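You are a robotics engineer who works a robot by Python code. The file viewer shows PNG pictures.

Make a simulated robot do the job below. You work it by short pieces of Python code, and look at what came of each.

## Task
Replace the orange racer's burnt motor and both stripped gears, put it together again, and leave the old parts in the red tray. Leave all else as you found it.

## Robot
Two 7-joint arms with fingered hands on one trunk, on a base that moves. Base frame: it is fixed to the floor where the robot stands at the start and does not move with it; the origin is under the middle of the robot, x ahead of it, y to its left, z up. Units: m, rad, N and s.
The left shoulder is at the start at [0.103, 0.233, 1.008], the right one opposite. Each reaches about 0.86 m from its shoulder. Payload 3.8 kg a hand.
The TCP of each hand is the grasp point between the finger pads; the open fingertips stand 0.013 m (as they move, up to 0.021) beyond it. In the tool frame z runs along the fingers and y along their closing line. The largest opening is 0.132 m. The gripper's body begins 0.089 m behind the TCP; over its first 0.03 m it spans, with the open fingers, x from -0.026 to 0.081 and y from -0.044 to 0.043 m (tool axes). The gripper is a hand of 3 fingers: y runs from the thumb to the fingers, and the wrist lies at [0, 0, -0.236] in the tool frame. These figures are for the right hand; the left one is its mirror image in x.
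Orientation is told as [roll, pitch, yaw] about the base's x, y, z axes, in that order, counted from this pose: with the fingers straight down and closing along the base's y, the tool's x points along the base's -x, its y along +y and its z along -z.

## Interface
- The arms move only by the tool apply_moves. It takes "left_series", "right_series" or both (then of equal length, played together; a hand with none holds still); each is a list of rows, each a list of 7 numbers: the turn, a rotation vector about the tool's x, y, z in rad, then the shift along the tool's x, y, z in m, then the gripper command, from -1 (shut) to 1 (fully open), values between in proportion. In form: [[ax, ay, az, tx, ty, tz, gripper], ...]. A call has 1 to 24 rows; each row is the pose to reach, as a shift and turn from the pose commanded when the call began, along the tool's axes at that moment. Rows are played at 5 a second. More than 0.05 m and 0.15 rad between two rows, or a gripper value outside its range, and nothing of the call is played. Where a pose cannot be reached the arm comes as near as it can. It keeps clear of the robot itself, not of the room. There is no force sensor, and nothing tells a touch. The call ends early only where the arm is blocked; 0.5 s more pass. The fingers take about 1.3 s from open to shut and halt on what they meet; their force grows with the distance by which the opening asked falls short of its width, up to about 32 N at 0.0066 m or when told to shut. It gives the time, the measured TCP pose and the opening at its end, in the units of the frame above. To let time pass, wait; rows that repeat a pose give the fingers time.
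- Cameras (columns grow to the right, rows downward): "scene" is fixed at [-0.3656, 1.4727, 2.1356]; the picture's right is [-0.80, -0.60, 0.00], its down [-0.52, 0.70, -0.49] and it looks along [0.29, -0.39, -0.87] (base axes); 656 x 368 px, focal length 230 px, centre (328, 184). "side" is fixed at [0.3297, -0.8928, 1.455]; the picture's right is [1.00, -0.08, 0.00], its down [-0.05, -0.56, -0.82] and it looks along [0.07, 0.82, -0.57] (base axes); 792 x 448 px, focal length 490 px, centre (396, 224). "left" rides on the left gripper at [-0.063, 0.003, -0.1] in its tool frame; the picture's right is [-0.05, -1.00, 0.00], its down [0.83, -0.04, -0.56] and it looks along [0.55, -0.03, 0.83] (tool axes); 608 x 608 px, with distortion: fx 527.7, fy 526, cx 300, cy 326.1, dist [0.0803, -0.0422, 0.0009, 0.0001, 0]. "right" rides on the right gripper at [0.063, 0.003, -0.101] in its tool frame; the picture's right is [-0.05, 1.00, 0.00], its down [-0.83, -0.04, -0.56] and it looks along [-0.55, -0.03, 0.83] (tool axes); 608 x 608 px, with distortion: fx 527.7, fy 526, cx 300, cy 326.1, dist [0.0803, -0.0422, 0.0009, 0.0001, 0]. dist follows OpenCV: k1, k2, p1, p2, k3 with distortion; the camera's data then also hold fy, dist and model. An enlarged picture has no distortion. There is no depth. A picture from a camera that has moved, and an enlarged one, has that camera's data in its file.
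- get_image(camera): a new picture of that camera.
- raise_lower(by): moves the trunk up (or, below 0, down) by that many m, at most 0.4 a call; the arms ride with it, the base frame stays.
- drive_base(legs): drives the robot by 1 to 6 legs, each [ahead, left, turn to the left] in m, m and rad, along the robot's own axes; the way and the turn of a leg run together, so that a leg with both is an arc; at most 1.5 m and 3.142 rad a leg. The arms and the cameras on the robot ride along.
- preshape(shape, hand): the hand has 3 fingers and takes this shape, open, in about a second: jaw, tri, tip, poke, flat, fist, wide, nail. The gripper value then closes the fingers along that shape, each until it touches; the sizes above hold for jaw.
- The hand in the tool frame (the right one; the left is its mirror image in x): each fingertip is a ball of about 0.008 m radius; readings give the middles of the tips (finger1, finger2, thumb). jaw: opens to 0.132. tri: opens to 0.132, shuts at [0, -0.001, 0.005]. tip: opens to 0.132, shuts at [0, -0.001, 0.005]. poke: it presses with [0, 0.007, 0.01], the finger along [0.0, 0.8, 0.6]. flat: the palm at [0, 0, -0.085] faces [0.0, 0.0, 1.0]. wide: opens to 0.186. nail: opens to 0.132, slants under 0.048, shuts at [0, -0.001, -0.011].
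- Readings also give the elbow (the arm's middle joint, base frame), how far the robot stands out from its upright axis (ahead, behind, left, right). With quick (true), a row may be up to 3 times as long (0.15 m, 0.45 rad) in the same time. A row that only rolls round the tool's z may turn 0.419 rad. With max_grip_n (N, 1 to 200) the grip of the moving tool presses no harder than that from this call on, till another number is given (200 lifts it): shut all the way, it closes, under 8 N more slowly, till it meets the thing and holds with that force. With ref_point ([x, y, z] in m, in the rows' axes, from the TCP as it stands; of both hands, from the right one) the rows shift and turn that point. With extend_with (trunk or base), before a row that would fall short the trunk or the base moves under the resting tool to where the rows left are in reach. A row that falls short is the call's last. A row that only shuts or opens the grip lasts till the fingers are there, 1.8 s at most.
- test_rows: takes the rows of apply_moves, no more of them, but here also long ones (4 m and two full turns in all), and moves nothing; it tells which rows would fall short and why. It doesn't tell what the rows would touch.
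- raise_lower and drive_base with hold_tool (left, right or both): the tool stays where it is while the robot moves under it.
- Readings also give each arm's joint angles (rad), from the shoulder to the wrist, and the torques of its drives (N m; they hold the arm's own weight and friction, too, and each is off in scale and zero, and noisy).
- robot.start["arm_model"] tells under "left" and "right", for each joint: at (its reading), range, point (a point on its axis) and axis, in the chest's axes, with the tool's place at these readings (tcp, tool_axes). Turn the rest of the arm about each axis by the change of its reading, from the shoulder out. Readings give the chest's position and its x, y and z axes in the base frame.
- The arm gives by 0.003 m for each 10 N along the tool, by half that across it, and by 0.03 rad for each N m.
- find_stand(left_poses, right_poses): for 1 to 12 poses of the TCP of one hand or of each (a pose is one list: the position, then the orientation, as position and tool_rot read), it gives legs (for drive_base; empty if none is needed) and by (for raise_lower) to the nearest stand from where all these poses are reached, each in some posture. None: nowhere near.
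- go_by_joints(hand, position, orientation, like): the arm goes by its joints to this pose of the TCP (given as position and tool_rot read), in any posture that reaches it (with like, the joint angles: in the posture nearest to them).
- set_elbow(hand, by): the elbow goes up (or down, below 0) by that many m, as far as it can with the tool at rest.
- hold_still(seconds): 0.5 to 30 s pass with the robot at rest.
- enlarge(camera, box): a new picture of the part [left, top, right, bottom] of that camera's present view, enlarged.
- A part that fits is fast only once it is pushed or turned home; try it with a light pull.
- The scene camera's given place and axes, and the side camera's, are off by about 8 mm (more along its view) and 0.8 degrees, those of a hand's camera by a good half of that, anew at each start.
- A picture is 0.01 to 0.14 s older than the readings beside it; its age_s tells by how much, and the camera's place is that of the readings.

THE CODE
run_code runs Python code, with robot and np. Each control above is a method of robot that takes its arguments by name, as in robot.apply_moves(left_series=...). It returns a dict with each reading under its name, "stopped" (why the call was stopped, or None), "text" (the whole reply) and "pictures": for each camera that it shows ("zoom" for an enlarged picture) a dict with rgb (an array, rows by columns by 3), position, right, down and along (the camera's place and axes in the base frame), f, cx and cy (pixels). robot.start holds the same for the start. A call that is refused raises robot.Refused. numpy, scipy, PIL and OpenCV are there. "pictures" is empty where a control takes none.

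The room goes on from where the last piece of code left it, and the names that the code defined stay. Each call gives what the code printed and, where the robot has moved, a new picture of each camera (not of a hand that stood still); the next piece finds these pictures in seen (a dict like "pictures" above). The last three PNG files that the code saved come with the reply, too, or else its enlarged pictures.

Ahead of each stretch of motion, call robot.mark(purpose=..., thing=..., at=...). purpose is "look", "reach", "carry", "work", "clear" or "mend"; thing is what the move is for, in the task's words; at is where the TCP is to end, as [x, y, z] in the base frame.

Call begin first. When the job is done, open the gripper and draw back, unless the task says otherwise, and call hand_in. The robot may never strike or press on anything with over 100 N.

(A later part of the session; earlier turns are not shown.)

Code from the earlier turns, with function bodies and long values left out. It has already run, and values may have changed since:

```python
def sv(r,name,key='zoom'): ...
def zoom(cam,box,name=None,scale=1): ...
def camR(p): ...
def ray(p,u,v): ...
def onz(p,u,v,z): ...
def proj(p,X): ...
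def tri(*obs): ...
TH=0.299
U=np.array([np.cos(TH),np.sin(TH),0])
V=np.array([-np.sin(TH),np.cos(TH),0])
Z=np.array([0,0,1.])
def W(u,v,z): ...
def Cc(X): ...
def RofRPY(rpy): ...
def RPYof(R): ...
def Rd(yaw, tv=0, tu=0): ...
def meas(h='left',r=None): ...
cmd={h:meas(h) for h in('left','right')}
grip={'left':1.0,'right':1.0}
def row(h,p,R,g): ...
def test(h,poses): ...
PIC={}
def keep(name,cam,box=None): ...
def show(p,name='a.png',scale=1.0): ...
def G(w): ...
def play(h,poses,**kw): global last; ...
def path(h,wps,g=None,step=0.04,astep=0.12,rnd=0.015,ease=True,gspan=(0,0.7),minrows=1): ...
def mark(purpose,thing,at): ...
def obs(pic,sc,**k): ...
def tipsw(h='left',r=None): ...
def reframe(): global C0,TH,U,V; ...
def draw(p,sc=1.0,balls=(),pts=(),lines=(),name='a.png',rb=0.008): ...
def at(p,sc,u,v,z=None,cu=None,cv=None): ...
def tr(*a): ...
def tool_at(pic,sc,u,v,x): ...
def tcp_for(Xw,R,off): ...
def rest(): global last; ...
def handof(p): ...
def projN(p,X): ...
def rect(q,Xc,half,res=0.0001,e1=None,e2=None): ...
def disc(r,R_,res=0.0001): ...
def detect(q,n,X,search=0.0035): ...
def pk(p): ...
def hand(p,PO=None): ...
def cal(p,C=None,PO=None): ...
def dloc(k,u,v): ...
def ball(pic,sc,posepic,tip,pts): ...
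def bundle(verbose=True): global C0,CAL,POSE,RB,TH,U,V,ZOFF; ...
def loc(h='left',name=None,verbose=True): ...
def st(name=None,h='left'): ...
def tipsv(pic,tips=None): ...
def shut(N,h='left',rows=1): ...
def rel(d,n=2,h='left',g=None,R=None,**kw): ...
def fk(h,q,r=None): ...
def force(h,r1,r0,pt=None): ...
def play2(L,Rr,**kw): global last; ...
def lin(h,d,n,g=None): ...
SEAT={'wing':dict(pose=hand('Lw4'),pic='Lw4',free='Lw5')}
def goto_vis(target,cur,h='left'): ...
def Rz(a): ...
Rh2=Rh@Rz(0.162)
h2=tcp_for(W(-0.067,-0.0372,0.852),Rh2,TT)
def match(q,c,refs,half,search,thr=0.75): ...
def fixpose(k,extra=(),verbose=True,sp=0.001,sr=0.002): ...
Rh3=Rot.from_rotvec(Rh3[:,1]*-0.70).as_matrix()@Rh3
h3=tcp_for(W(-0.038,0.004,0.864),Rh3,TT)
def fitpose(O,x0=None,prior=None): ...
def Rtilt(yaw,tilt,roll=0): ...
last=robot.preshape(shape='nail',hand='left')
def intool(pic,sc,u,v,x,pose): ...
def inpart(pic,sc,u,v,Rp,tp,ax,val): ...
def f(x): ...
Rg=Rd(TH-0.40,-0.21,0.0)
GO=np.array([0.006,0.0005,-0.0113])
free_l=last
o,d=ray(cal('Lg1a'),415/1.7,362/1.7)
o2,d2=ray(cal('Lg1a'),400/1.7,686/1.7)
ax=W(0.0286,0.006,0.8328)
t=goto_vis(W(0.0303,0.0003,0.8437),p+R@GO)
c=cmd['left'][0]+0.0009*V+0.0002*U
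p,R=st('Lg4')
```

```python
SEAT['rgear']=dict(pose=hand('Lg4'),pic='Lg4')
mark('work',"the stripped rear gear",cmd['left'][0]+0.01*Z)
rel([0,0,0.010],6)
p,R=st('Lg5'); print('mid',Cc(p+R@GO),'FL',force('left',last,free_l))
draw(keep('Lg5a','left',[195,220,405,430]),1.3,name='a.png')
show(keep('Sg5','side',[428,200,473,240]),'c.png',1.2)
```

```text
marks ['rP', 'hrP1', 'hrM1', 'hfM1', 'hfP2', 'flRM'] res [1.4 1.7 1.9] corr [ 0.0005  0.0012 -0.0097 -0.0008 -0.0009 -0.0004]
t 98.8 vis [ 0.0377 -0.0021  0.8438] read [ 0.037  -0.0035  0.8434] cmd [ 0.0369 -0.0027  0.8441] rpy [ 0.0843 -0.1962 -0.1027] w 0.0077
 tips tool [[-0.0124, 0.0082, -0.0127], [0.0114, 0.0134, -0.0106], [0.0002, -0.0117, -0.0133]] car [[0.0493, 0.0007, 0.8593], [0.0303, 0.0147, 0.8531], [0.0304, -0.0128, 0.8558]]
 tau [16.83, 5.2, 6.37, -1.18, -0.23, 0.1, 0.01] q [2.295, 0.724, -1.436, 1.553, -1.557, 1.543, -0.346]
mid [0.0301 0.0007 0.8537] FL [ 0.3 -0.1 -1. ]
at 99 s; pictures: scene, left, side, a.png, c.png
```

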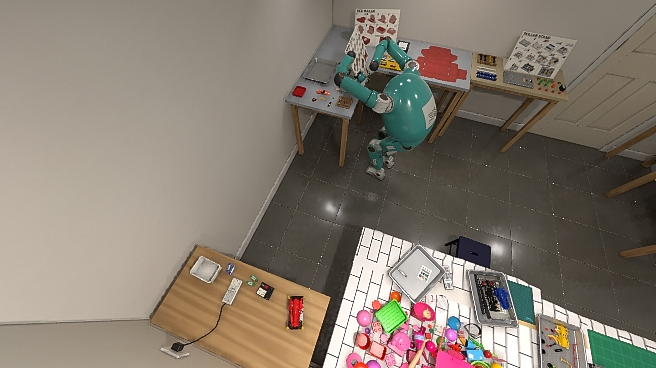

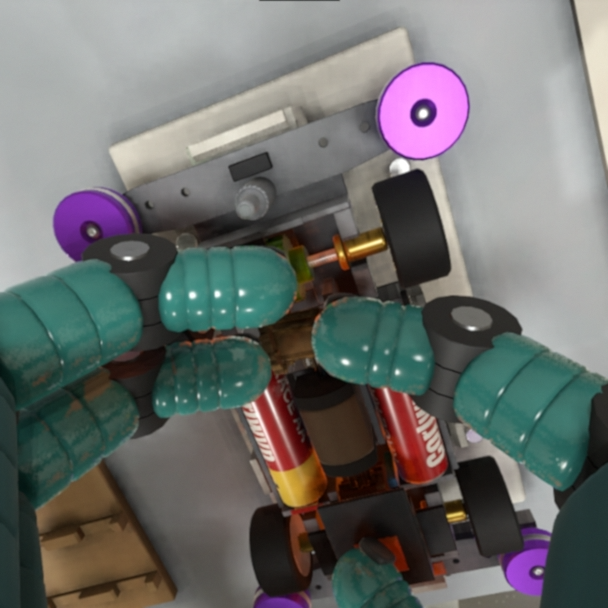

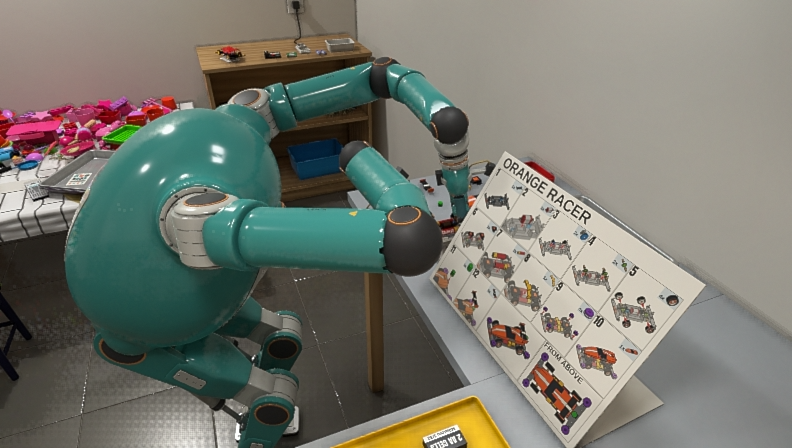

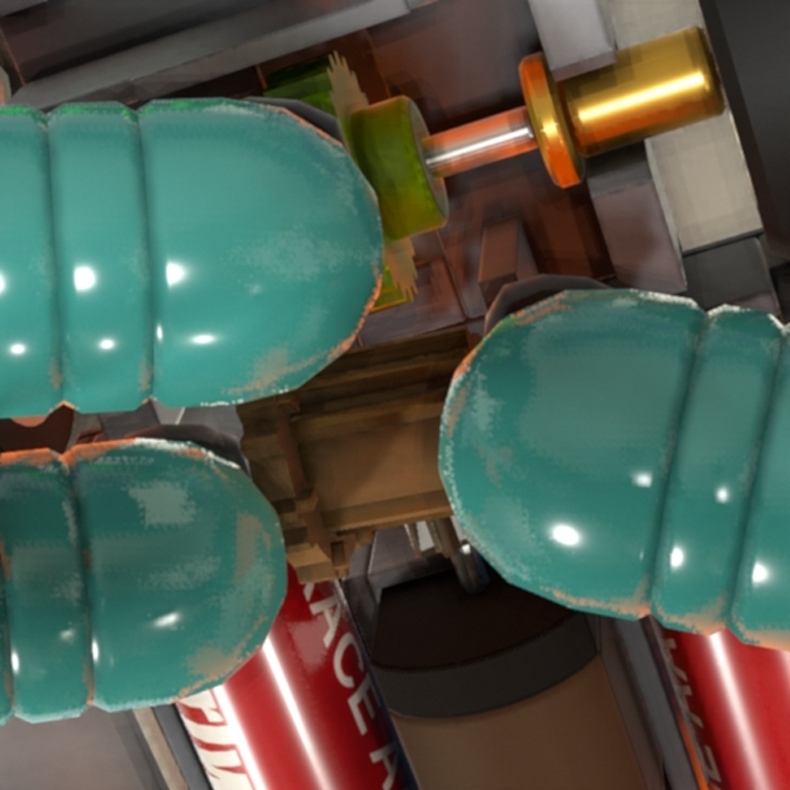

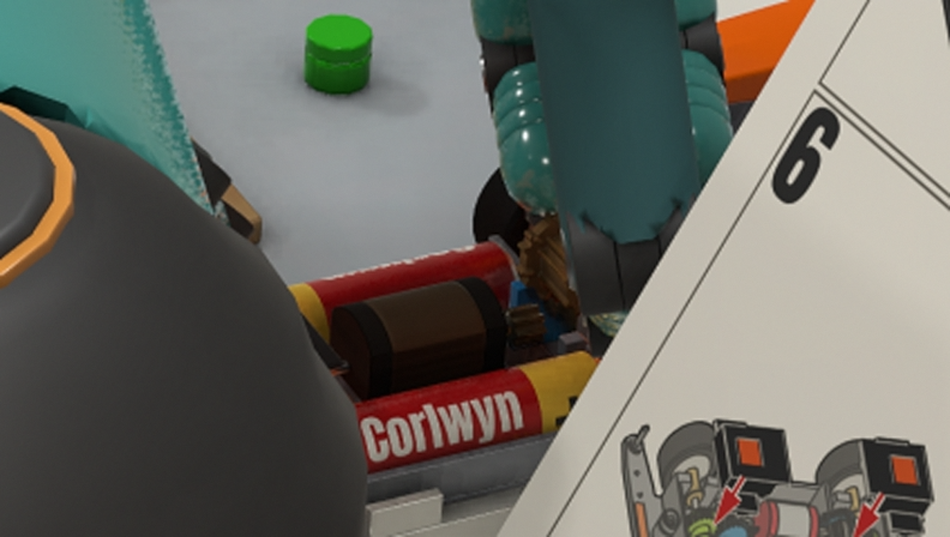

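```python
mark('carry',"the stripped rear gear",W(0.366,0.19,0.79))
play('left',path('left',[(cmd['left'][0]+0.016*Z,Rg),(W(0.07,0.06,0.853),Rg)],rnd=0.008,minrows=5))
p,R=st('Lg6'); loc('right','Rg6'); show(keep('Rg6a','right',[240,300,400,460]),'a.png',1.6)
show(keep('Sct','scene',[286,82,312,101]),'b.png',1.3)
```

```text
marks ['rP', 'hrP1', 'hrP2'] res [0.8 1.2 1.9] corr [ 0.0005 -0.0008 -0.0009 -0.0013 -0.0007  0.0004]
t 100.2 vis [0.0707 0.0614 0.8524] read [0.0708 0.0601 0.8524] cmd [0.07  0.06  0.853] rpy [ 0.0825 -0.1974 -0.1123] w 0.0077
 tips tool [[-0.0124, 0.0082, -0.0127], [0.0114, 0.0134, -0.0106], [0.0002, -0.0117, -0.0133]] car [[0.0823, 0.0641, 0.8679], [0.0634, 0.0782, 0.8616], [0.0632, 0.0507, 0.8645]]
 tau [15.28, 4.45, 6.31, -1.76, -0.22, -0.04, -0.09] q [2.272, 0.911, -1.438, 1.642, -1.548, 1.532, -0.445]
 marks ['fP', 'hfP1', 'hfM1', 'hfP2'] res [0.4 0.6 1.2] corr [ 0.0003  0.0001 -0.0018 -0.0006  0.0002 -0.0007]
at 100 s; pictures: scene, left, side, a.png, b.png
```

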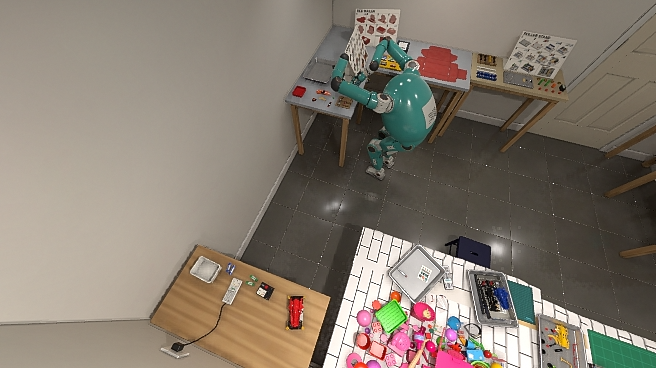

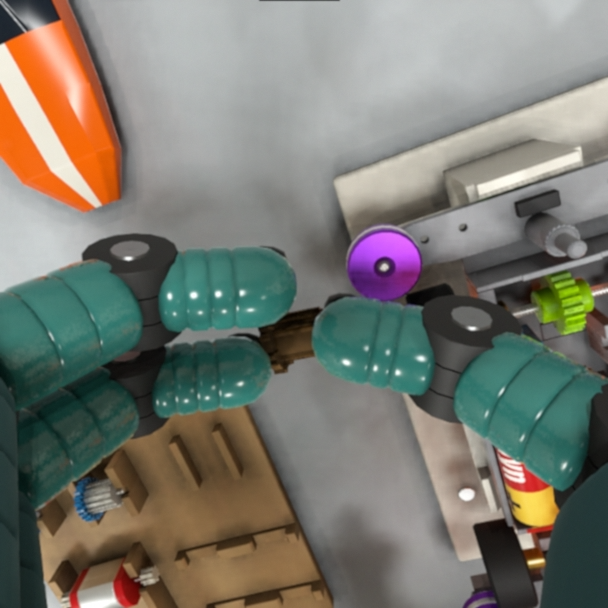

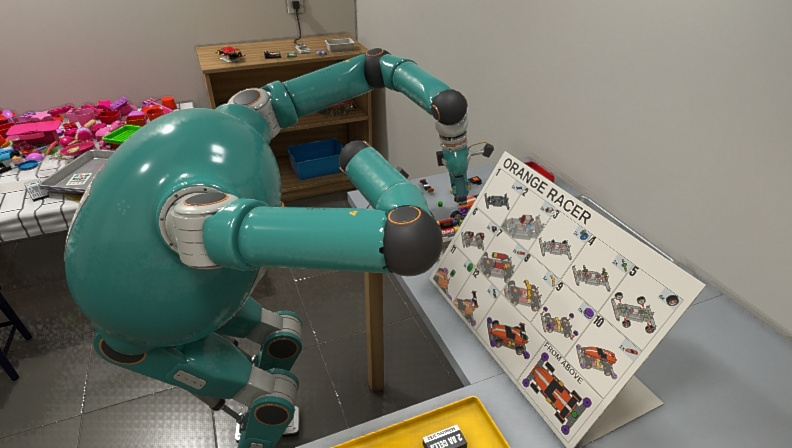

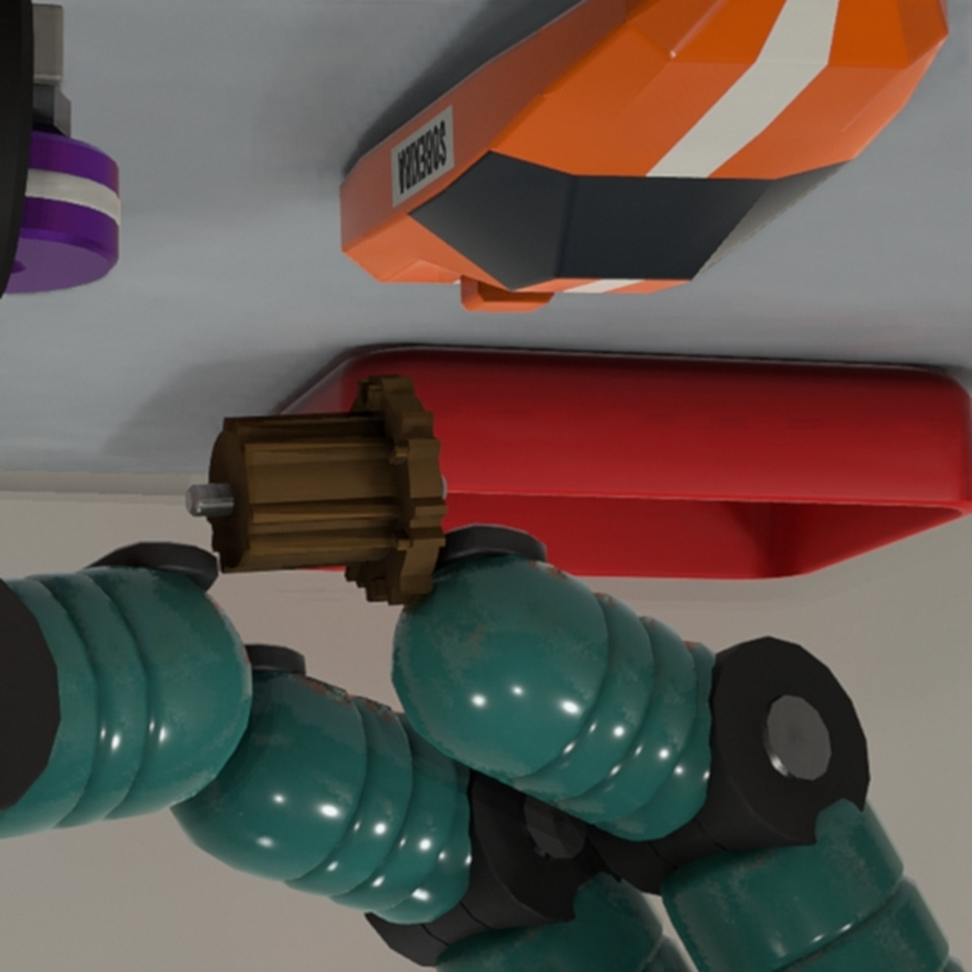

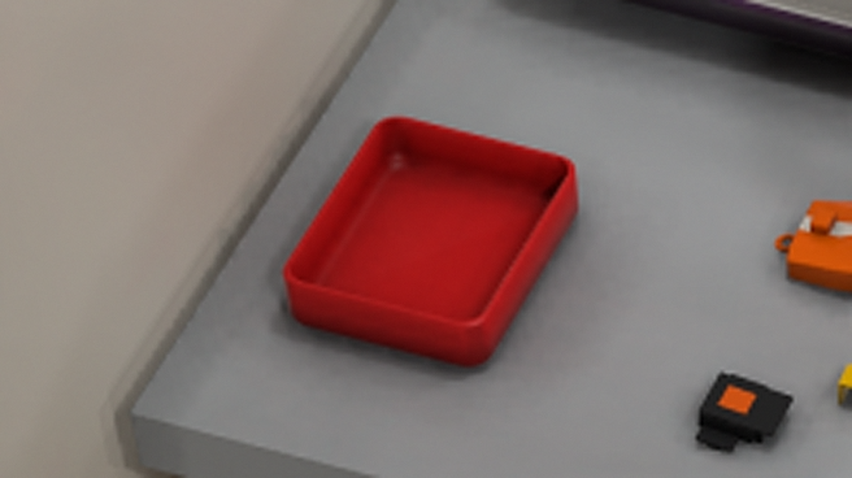

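```python
import inspect
keep('ScA','scene'); keep('SA','side'); keep('RA','right')
show(PIC['ScA'],'a.png',2); show(PIC['SA'],'b.png',1.6); show(PIC['Sct'],'c.png',1.3)
```

```text
at 100 s; pictures: a.png, b.png, c.png
```

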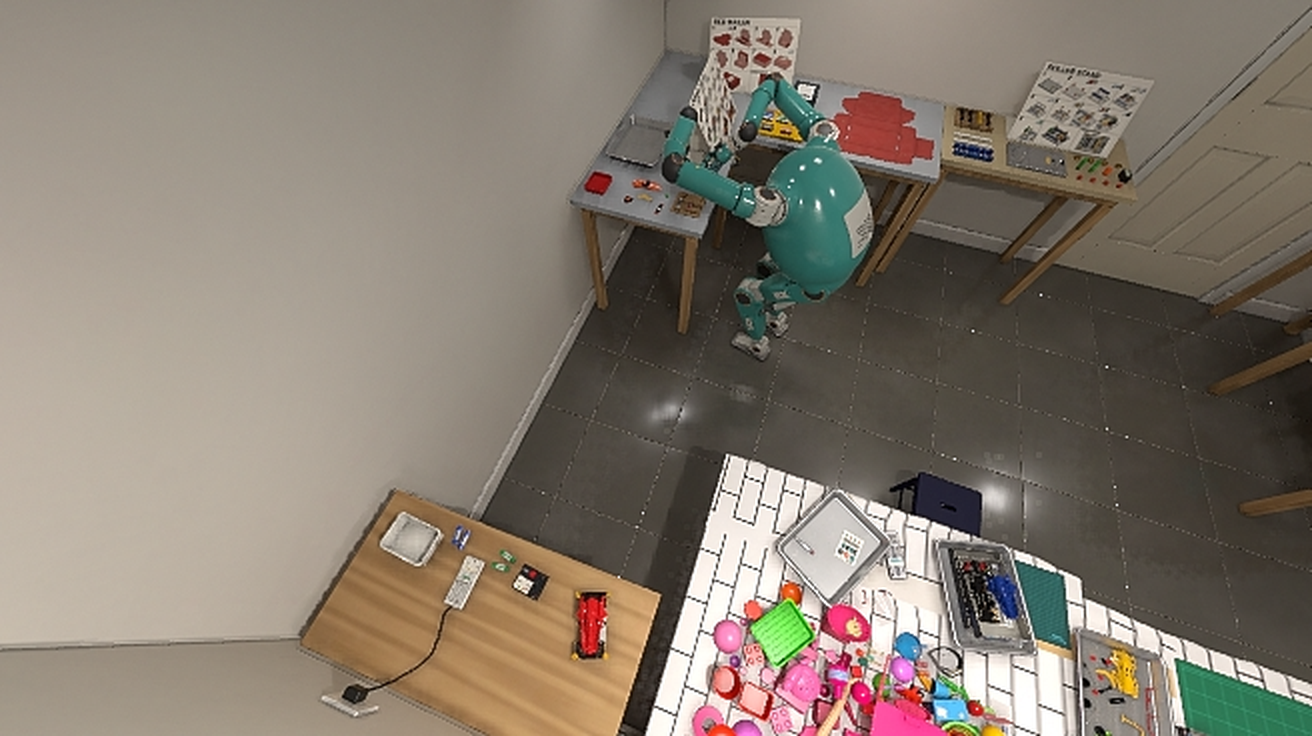

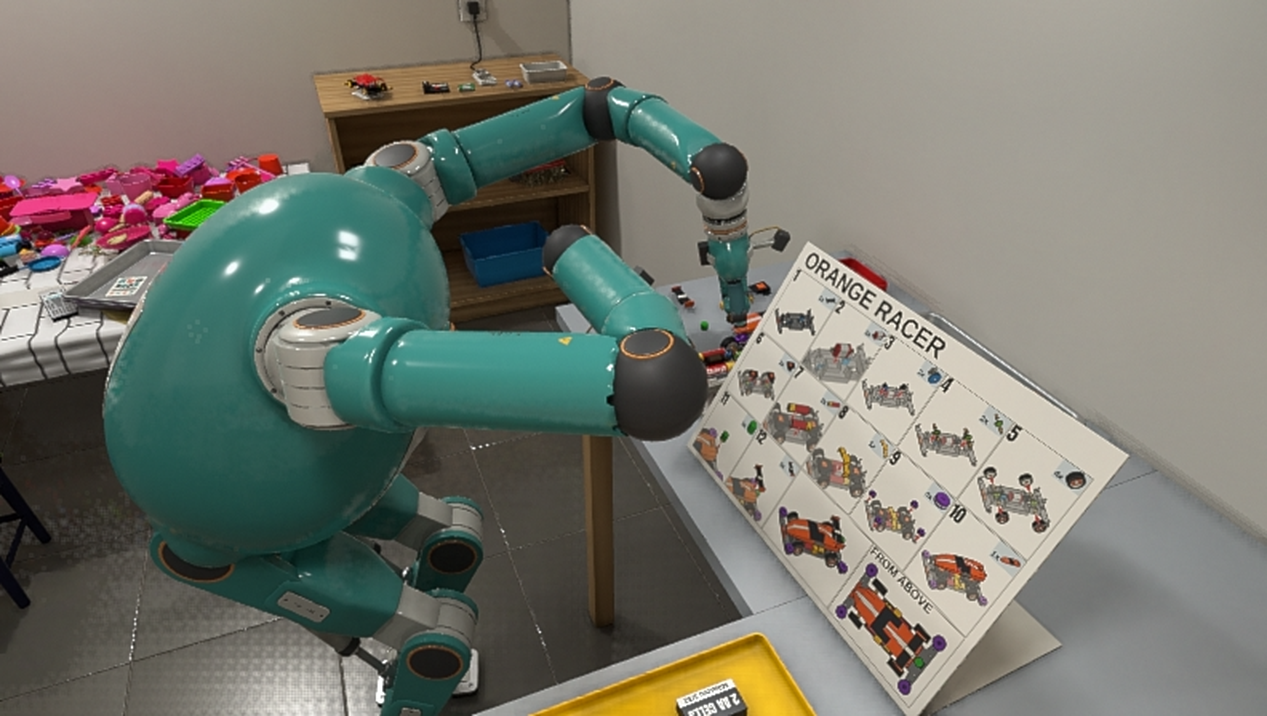

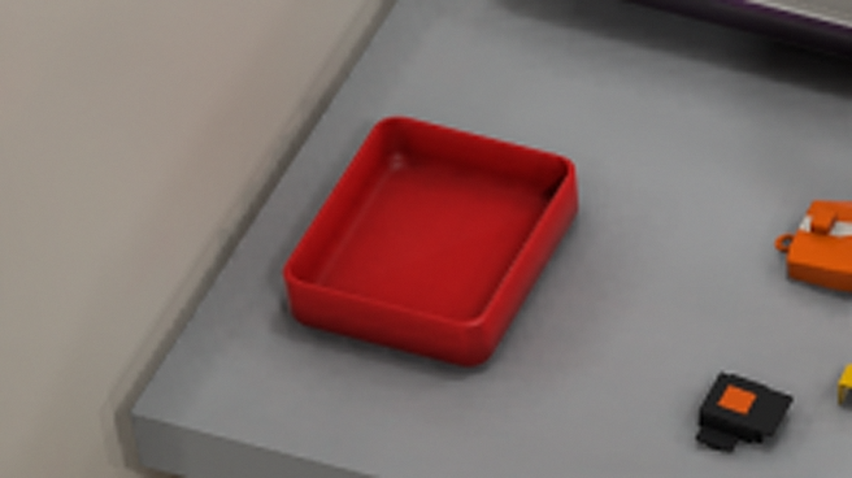

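```python
np.set_printoptions(precision=4,suppress=True)
c=at('Sct',1.3,736,399,z=0.790); print('cover label (true ~0.214,0.23)',c)
for z in (0.81,0.815):
  print(z,[at('Sct',1.3,u,v,z=z) for u,v in [(385,112),(584,158),(482,330),(277,275)]])
print('bottom',at('Sct',1.3,482,370,z=0.781),at('Sct',1.3,290,322,z=0.781))
print('table far corner',at('Sct',1.3,132,412,z=0.781),at('Sct',1.3,397,5,z=0.781))
show(PIC['Rg6a'],'a.png',1.6)
print(at('Rg6a',1.6,500,350,z=0.781))
print(test('left',[(W(0.20,0.13,0.87),Rd(TH-0.2,-0.3)),(W(0.35,0.19,0.84),Rd(TH,-0.4)),(W(0.35,0.19,0.80),Rd(TH,-0.4))]))
print(last['left_joint angles'], last.keys())
```

```text
cover label (true ~0.214,0.23) [0.2188 0.2304 0.79  ]
0.81 [array([0.41  , 0.1393, 0.81  ]), array([0.3209, 0.1383, 0.81  ]), array([0.3207, 0.2485, 0.81  ]), array([0.412 , 0.2461, 0.81  ])]
0.815 [array([0.4069, 0.1451, 0.815 ]), array([0.3181, 0.1441, 0.815 ]), array([0.3179, 0.2538, 0.815 ]), array([0.4089, 0.2515, 0.815 ])]
bottom [0.3276 0.2394 0.781 ] [0.4135 0.2393 0.781 ]
table far corner [0.4526 0.3099 0.781 ] [0.4508 0.0397 0.781 ]
[0.3248 0.1589 0.781 ]
every row is in reach
left fingertips at the last pose, as now bent (base frame): [[0.809, 0.293, 0.816], [0.787, 0.291, 0.805], [0.804, 0.27, 0.812]]
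[2.272, 0.911, -1.438, 1.642, -1.548, 1.532, -0.445] dict_keys(['stopped', 'text', 't', 'left_position', 'left_tool_rot', 'left_grip_width', 'left_shape', 'left_fingertips', 'left_joint angles', 'left_joint torques', 'left_elbow', 'right_position', 'right_tool_rot', 'right_grip_width', 'right_shape', 'right_fingertips', 'right_joint angles', 'right_joint torques', 'right_elbow', "left joints allow a turn about the tool's z of", 'trunk travel left (down, up)', 'robot x, y, heading', 'stands out', 'chest position', 'chest axes', 'pictures'])
at 100 s; pictures: scene, side, a.png
```

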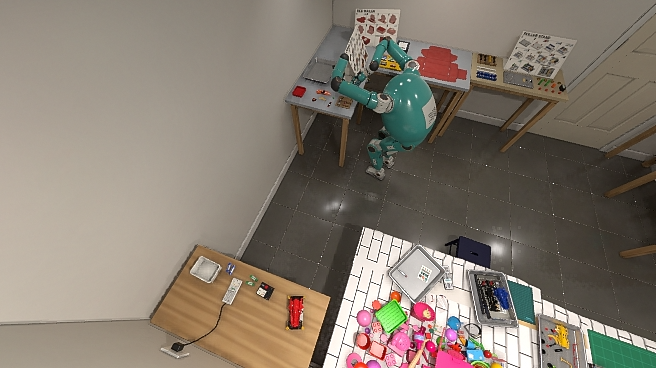

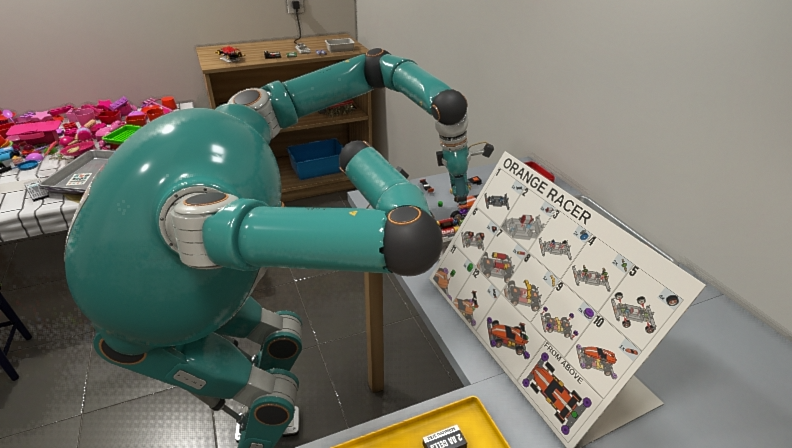

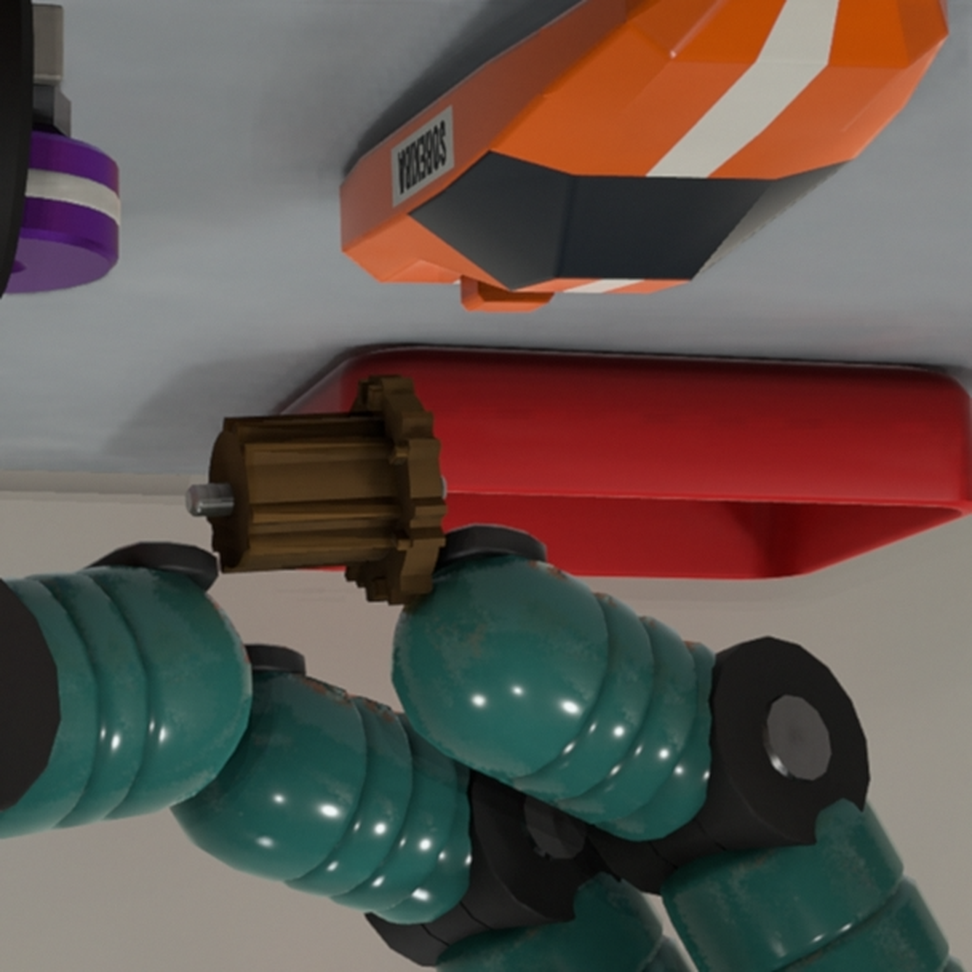

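```python
Rt=Rd(TH-0.25,-0.30,0)
pT=tcp_for(W(0.360,0.197,0.835),Rt,GO)
print(Cc(pT))
tt=test('left',[(W(0.2,0.13,0.872),Rt),(pT+0.03*Z,Rt),(pT-0.03*Z,Rt)]); print(tt)
if tt.startswith('every'):
    mark('carry','old rear gear to the red tray',pT-0.028*Z)
    play('left',path('left',[(W(0.17,0.11,0.872),None),(pT+0.035*Z-0.015*U,Rt),(pT,Rt)],rnd=0.025))
    keep('Lt1','left'); show(PIC['Lt1'],'a.png',1.5)
    keep('Sct2','scene',[280,75,320,105]); show(PIC['Sct2'],'b.png',1.3)
    print(last['left_grip_width'],Cc(meas('left')[0]))
```

```text
[0.3688 0.195  0.8259]
left hand would fall short: row 2, 3 (row 2: the arm is stretched; short by 0.045 m and 0.0 rad; no clear posture reaches the last pose from here; it does with the base 0.1 m ahead and 0.0 to the left; it does with the tool turned by [0.035, -0.524, -0.035] rad about the base axes; with extend_with the robot looks for a place from which the rows are in reach)
left fingertips at the last pose, as now bent (base frame): [[0.829, 0.302, 0.812], [0.807, 0.305, 0.804], [0.819, 0.28, 0.807]]
at 100 s; pictures: scene, side
```

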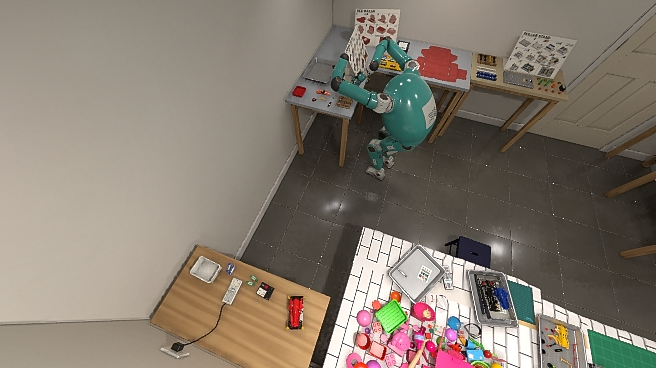

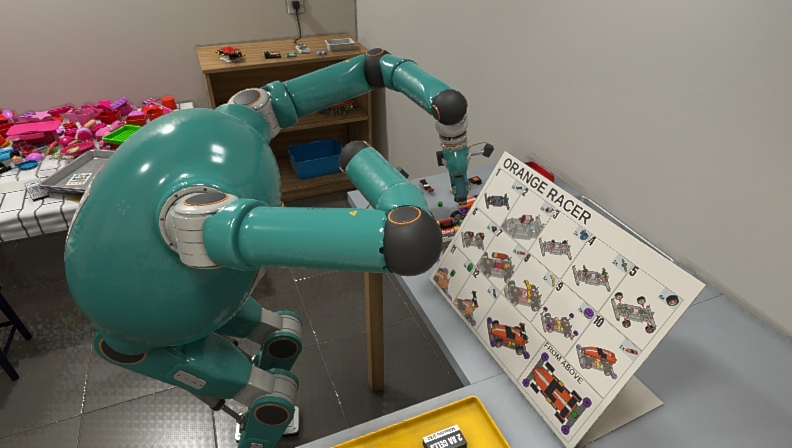

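```python
for tv in (-0.45,-0.52,-0.6):
    Rt=Rd(TH-0.2,tv,0)
    pT=tcp_for(W(0.356,0.197,0.835),Rt,GO)
    tt=test('left',[(W(0.17,0.11,0.872),Rg),(pT+0.03*Z-0.02*U,Rt),(pT,Rt),(pT-0.033*Z,Rt)]); print(tv,Cc(pT),tt[:200])
    if tt.startswith('every'): break
if tt.startswith('every'):
    mark('carry','old rear gear to the red tray',pT-0.028*Z)
    Rm=Rd(TH-0.32,-0.33,0)
    play('left',path('left',[(W(0.17,0.11,0.872),Rm),(pT+0.03*Z-0.025*U,Rt),(pT,Rt)],rnd=0.025))
    keep('Lt1','left'); show(PIC['Lt1'],'a.png',1.5)
    keep('Sct2','scene',[280,75,320,105]); show(PIC['Sct2'],'b.png',1.3)
    print(last['left_grip_width'],Cc(meas('left')[0]),last['chest position'],last['left_joint angles'])
```

```text
-0.45 [0.3661 0.1953 0.8273] every row is in reach
left fingertips at the last pose, as now bent (base frame): [[0.824, 0.301, 0.812], [0.802, 0.304, 0.8], [0.815, 0.279, 0.805]]
0.0063 [0.3665 0.195  0.8258] [0.054, -0.0004, 1.0029] [2.129, 0.674, -1.407, 0.333, -1.674, 1.199, -1.307]
at 103 s; pictures: scene, left, side, a.png, b.png
```

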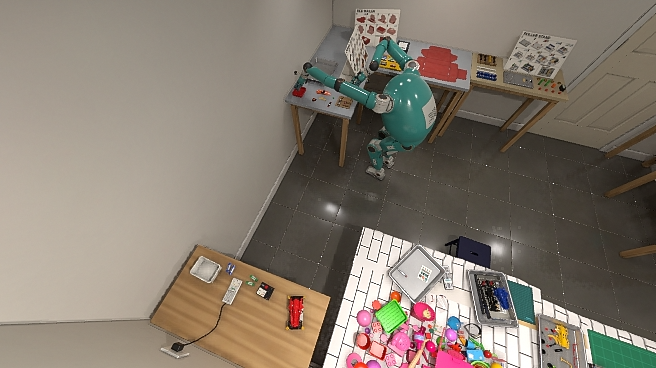

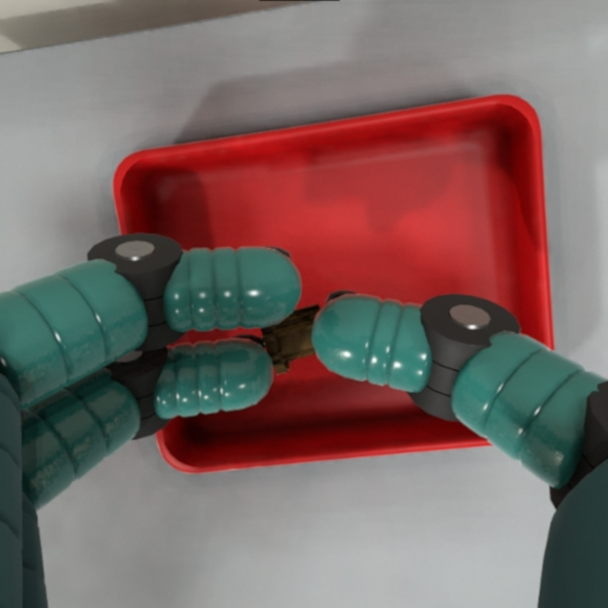

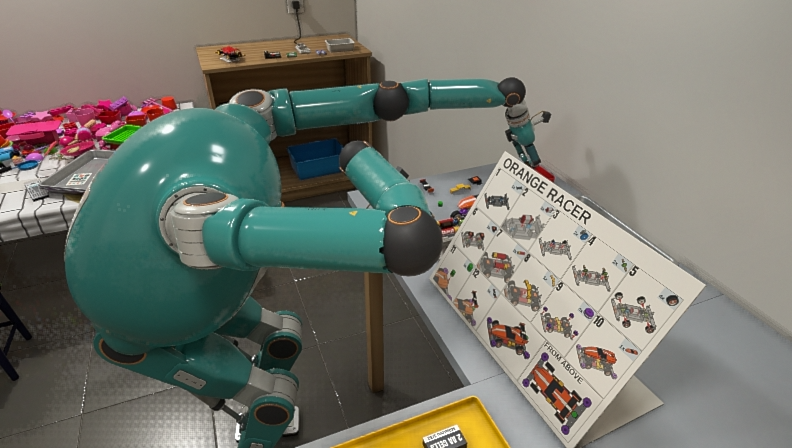

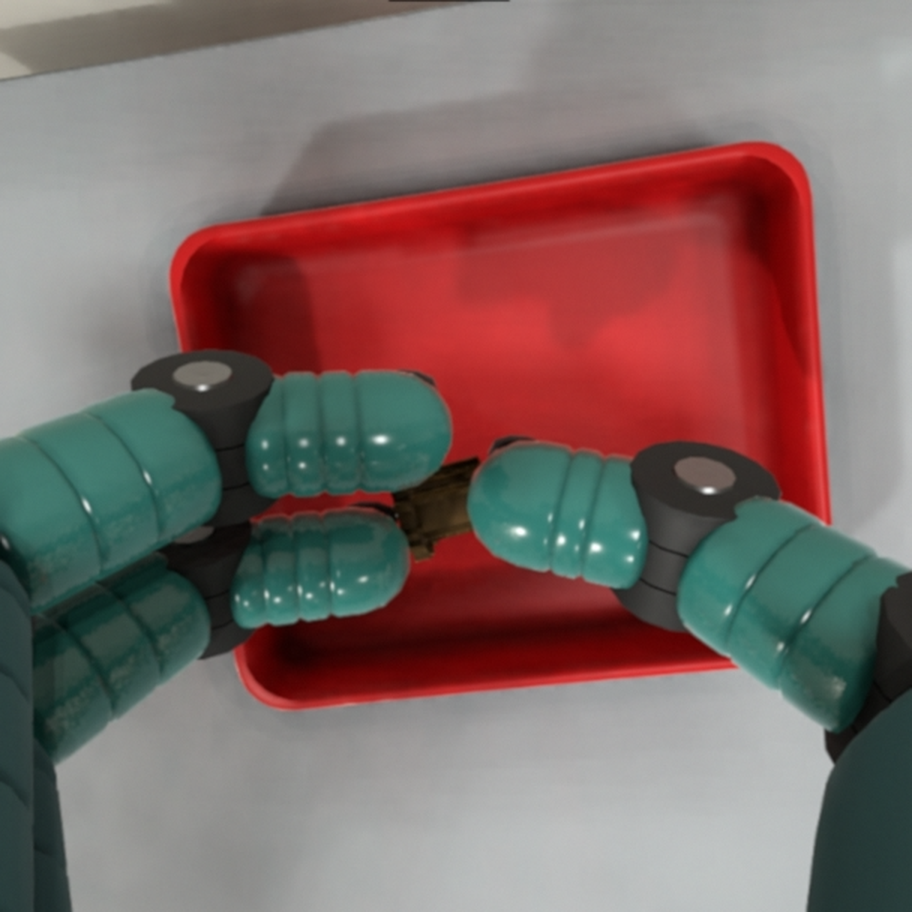

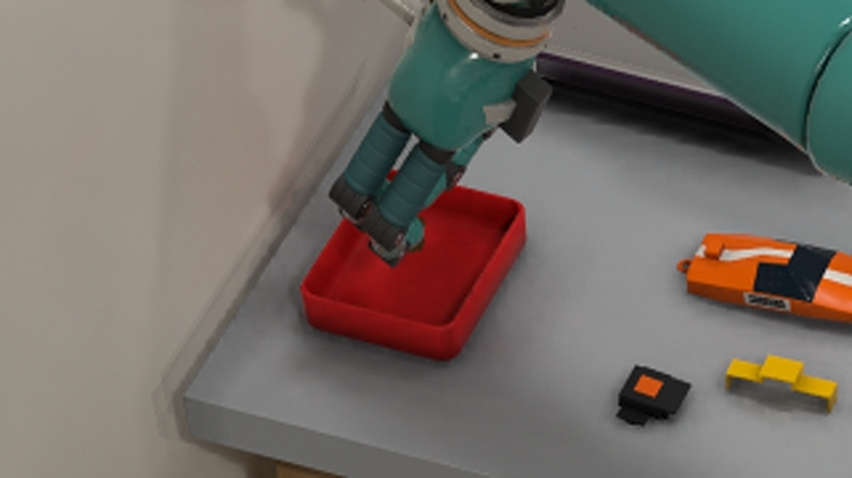

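```python
for z in (0.81,0.814):
    print(z,[at('Lt1',1.5,u,v,z=z) for u,v in [(165,238),(805,132),(245,715),(828,520),(735,668)]])
print([Cc(t) for t in [meas('left')[0]+meas('left')[1]@np.array(t) for t in last['left_fingertips']]])
print('h2',Cc(h2),RPYof(Rh2)); print('h3',Cc(h3),RPYof(Rh3))
print(last['right_fingertips'],[Cc(meas('right')[0]+meas('right')[1]@np.array(t)) for t in last['right_fingertips']])
show(PIC['R0_front'],'a.png',1.5); show(PIC['R1'],'b.png',1.5); show(PIC['Lc1'],'c.png',1.5)
```

```text
0.81 [array([0.4068, 0.2384, 0.81  ]), array([0.4077, 0.1352, 0.81  ]), array([0.3224, 0.2392, 0.81  ]), array([0.3464, 0.1353, 0.81  ]), array([0.3223, 0.1522, 0.81  ])]
0.814 [array([0.4059, 0.2368, 0.814 ]), array([0.4068, 0.1367, 0.814 ]), array([0.324 , 0.2376, 0.814 ]), array([0.3473, 0.1367, 0.814 ]), array([0.3239, 0.1531, 0.814 ])]
[array([0.3729, 0.2004, 0.8435]), array([0.3542, 0.2104, 0.8318]), array([0.36  , 0.1835, 0.8353])]
h2 [-0.0648 -0.0003  0.8588] [ 0.135  -0.689   0.0898]
h3 [-0.0514  0.039   0.8669] [ 0.     -0.7     0.6003]
[[0.0116, 0.0366, 0.0055], [-0.0122, 0.036, 0.0047], [0.0, -0.0375, 0.0043]] [array([-0.0665,  0.0731,  0.8437]), array([-0.0497,  0.0779,  0.8599]), array([-0.0371,  0.0048,  0.8535])]
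at 103 s; pictures: a.png, b.png, c.png
```

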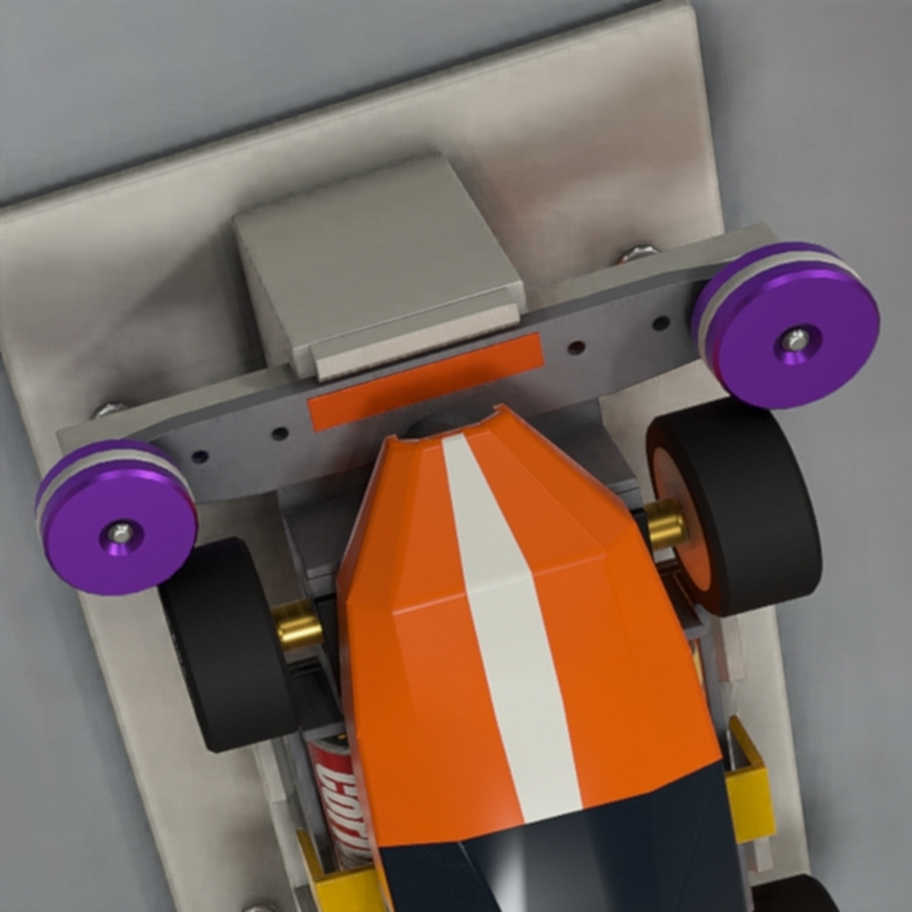

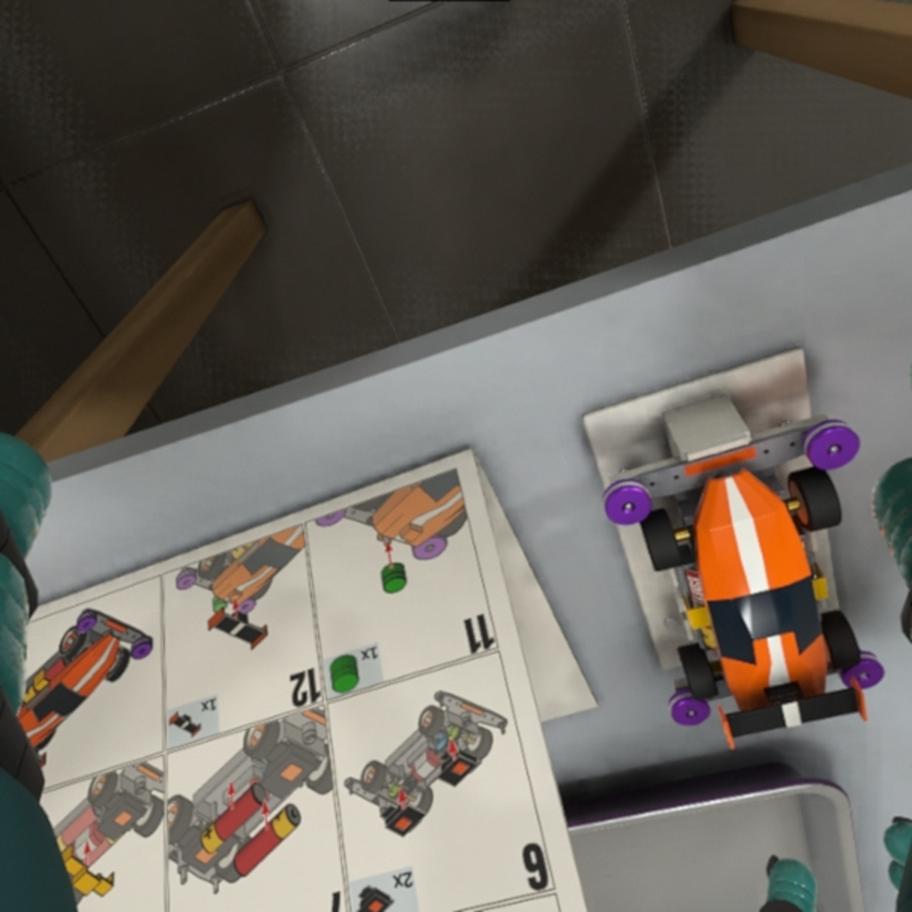

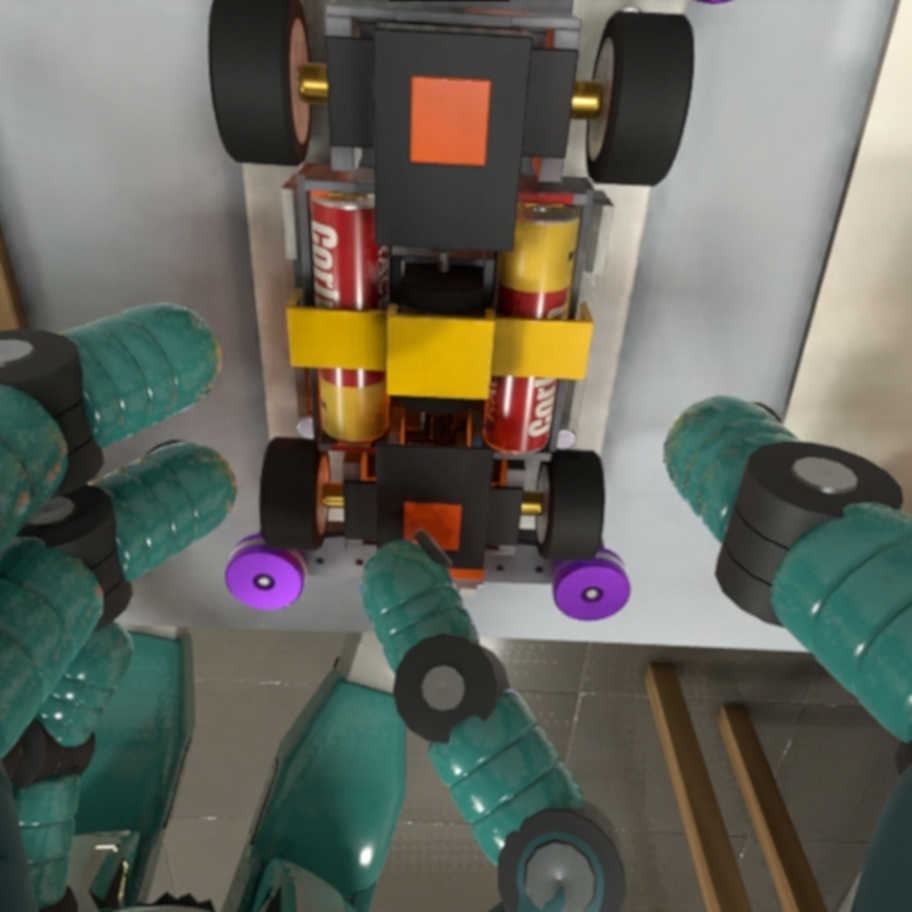

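```python
print('rim',at('Rg6a',1.6,600,497,cu=0.3225),at('Rg6a',1.6,600,350,cu=0.3245))
def tool_x(pic,sc,u,v,x):
    q=cal(PIC[pic]); o,d=ray(q,(u+.5)/sc-.5,(v+.5)/sc-.5); p,R=hand(pic)
    o=R.T@(o-p); d=R.T@d; t=(x-o[0])/d[0]; return o+t*d
for nm,u,v,x in [('f pin',202,376,-0.02),('f out',133,385,-0.02),('f in',272,378,-0.02),('t pin',705,475,-0.008),('t out',780,495,-0.008),('t in',630,470,-0.008)]:
    X=tool_x('Lt1',1.5,u,v,x); p,R=hand('Lt1'); print(nm,X,Cc(p+R@X))
print(last['left_fingertips'])
show(PIC['Rc1a'],'a.png',1.5); show(PIC['RA'],'b.png',1.5); show(PIC['Rb3'],'c.png',1.5)
```

```text
rim [0.3225 0.1744 0.805 ] [0.3245 0.1759 0.7804]
f pin [-0.02    0.0283 -0.0176] [0.3818 0.2199 0.8534]
f out [-0.02    0.035  -0.0207] [0.3817 0.2265 0.8568]
f in [-0.02    0.0203 -0.0172] [0.3806 0.2121 0.8524]
t pin [-0.008  -0.034  -0.0155] [0.3612 0.1612 0.8408]
t out [-0.008  -0.0423 -0.0194] [0.3581 0.1531 0.8436]
t in [-0.008  -0.0245 -0.0151] [0.3631 0.1706 0.8413]
[[-0.0121, 0.008, -0.0131], [0.0114, 0.0134, -0.0106], [-0.0006, -0.0116, -0.0115]]
at 103 s; pictures: a.png, b.png, c.png
```

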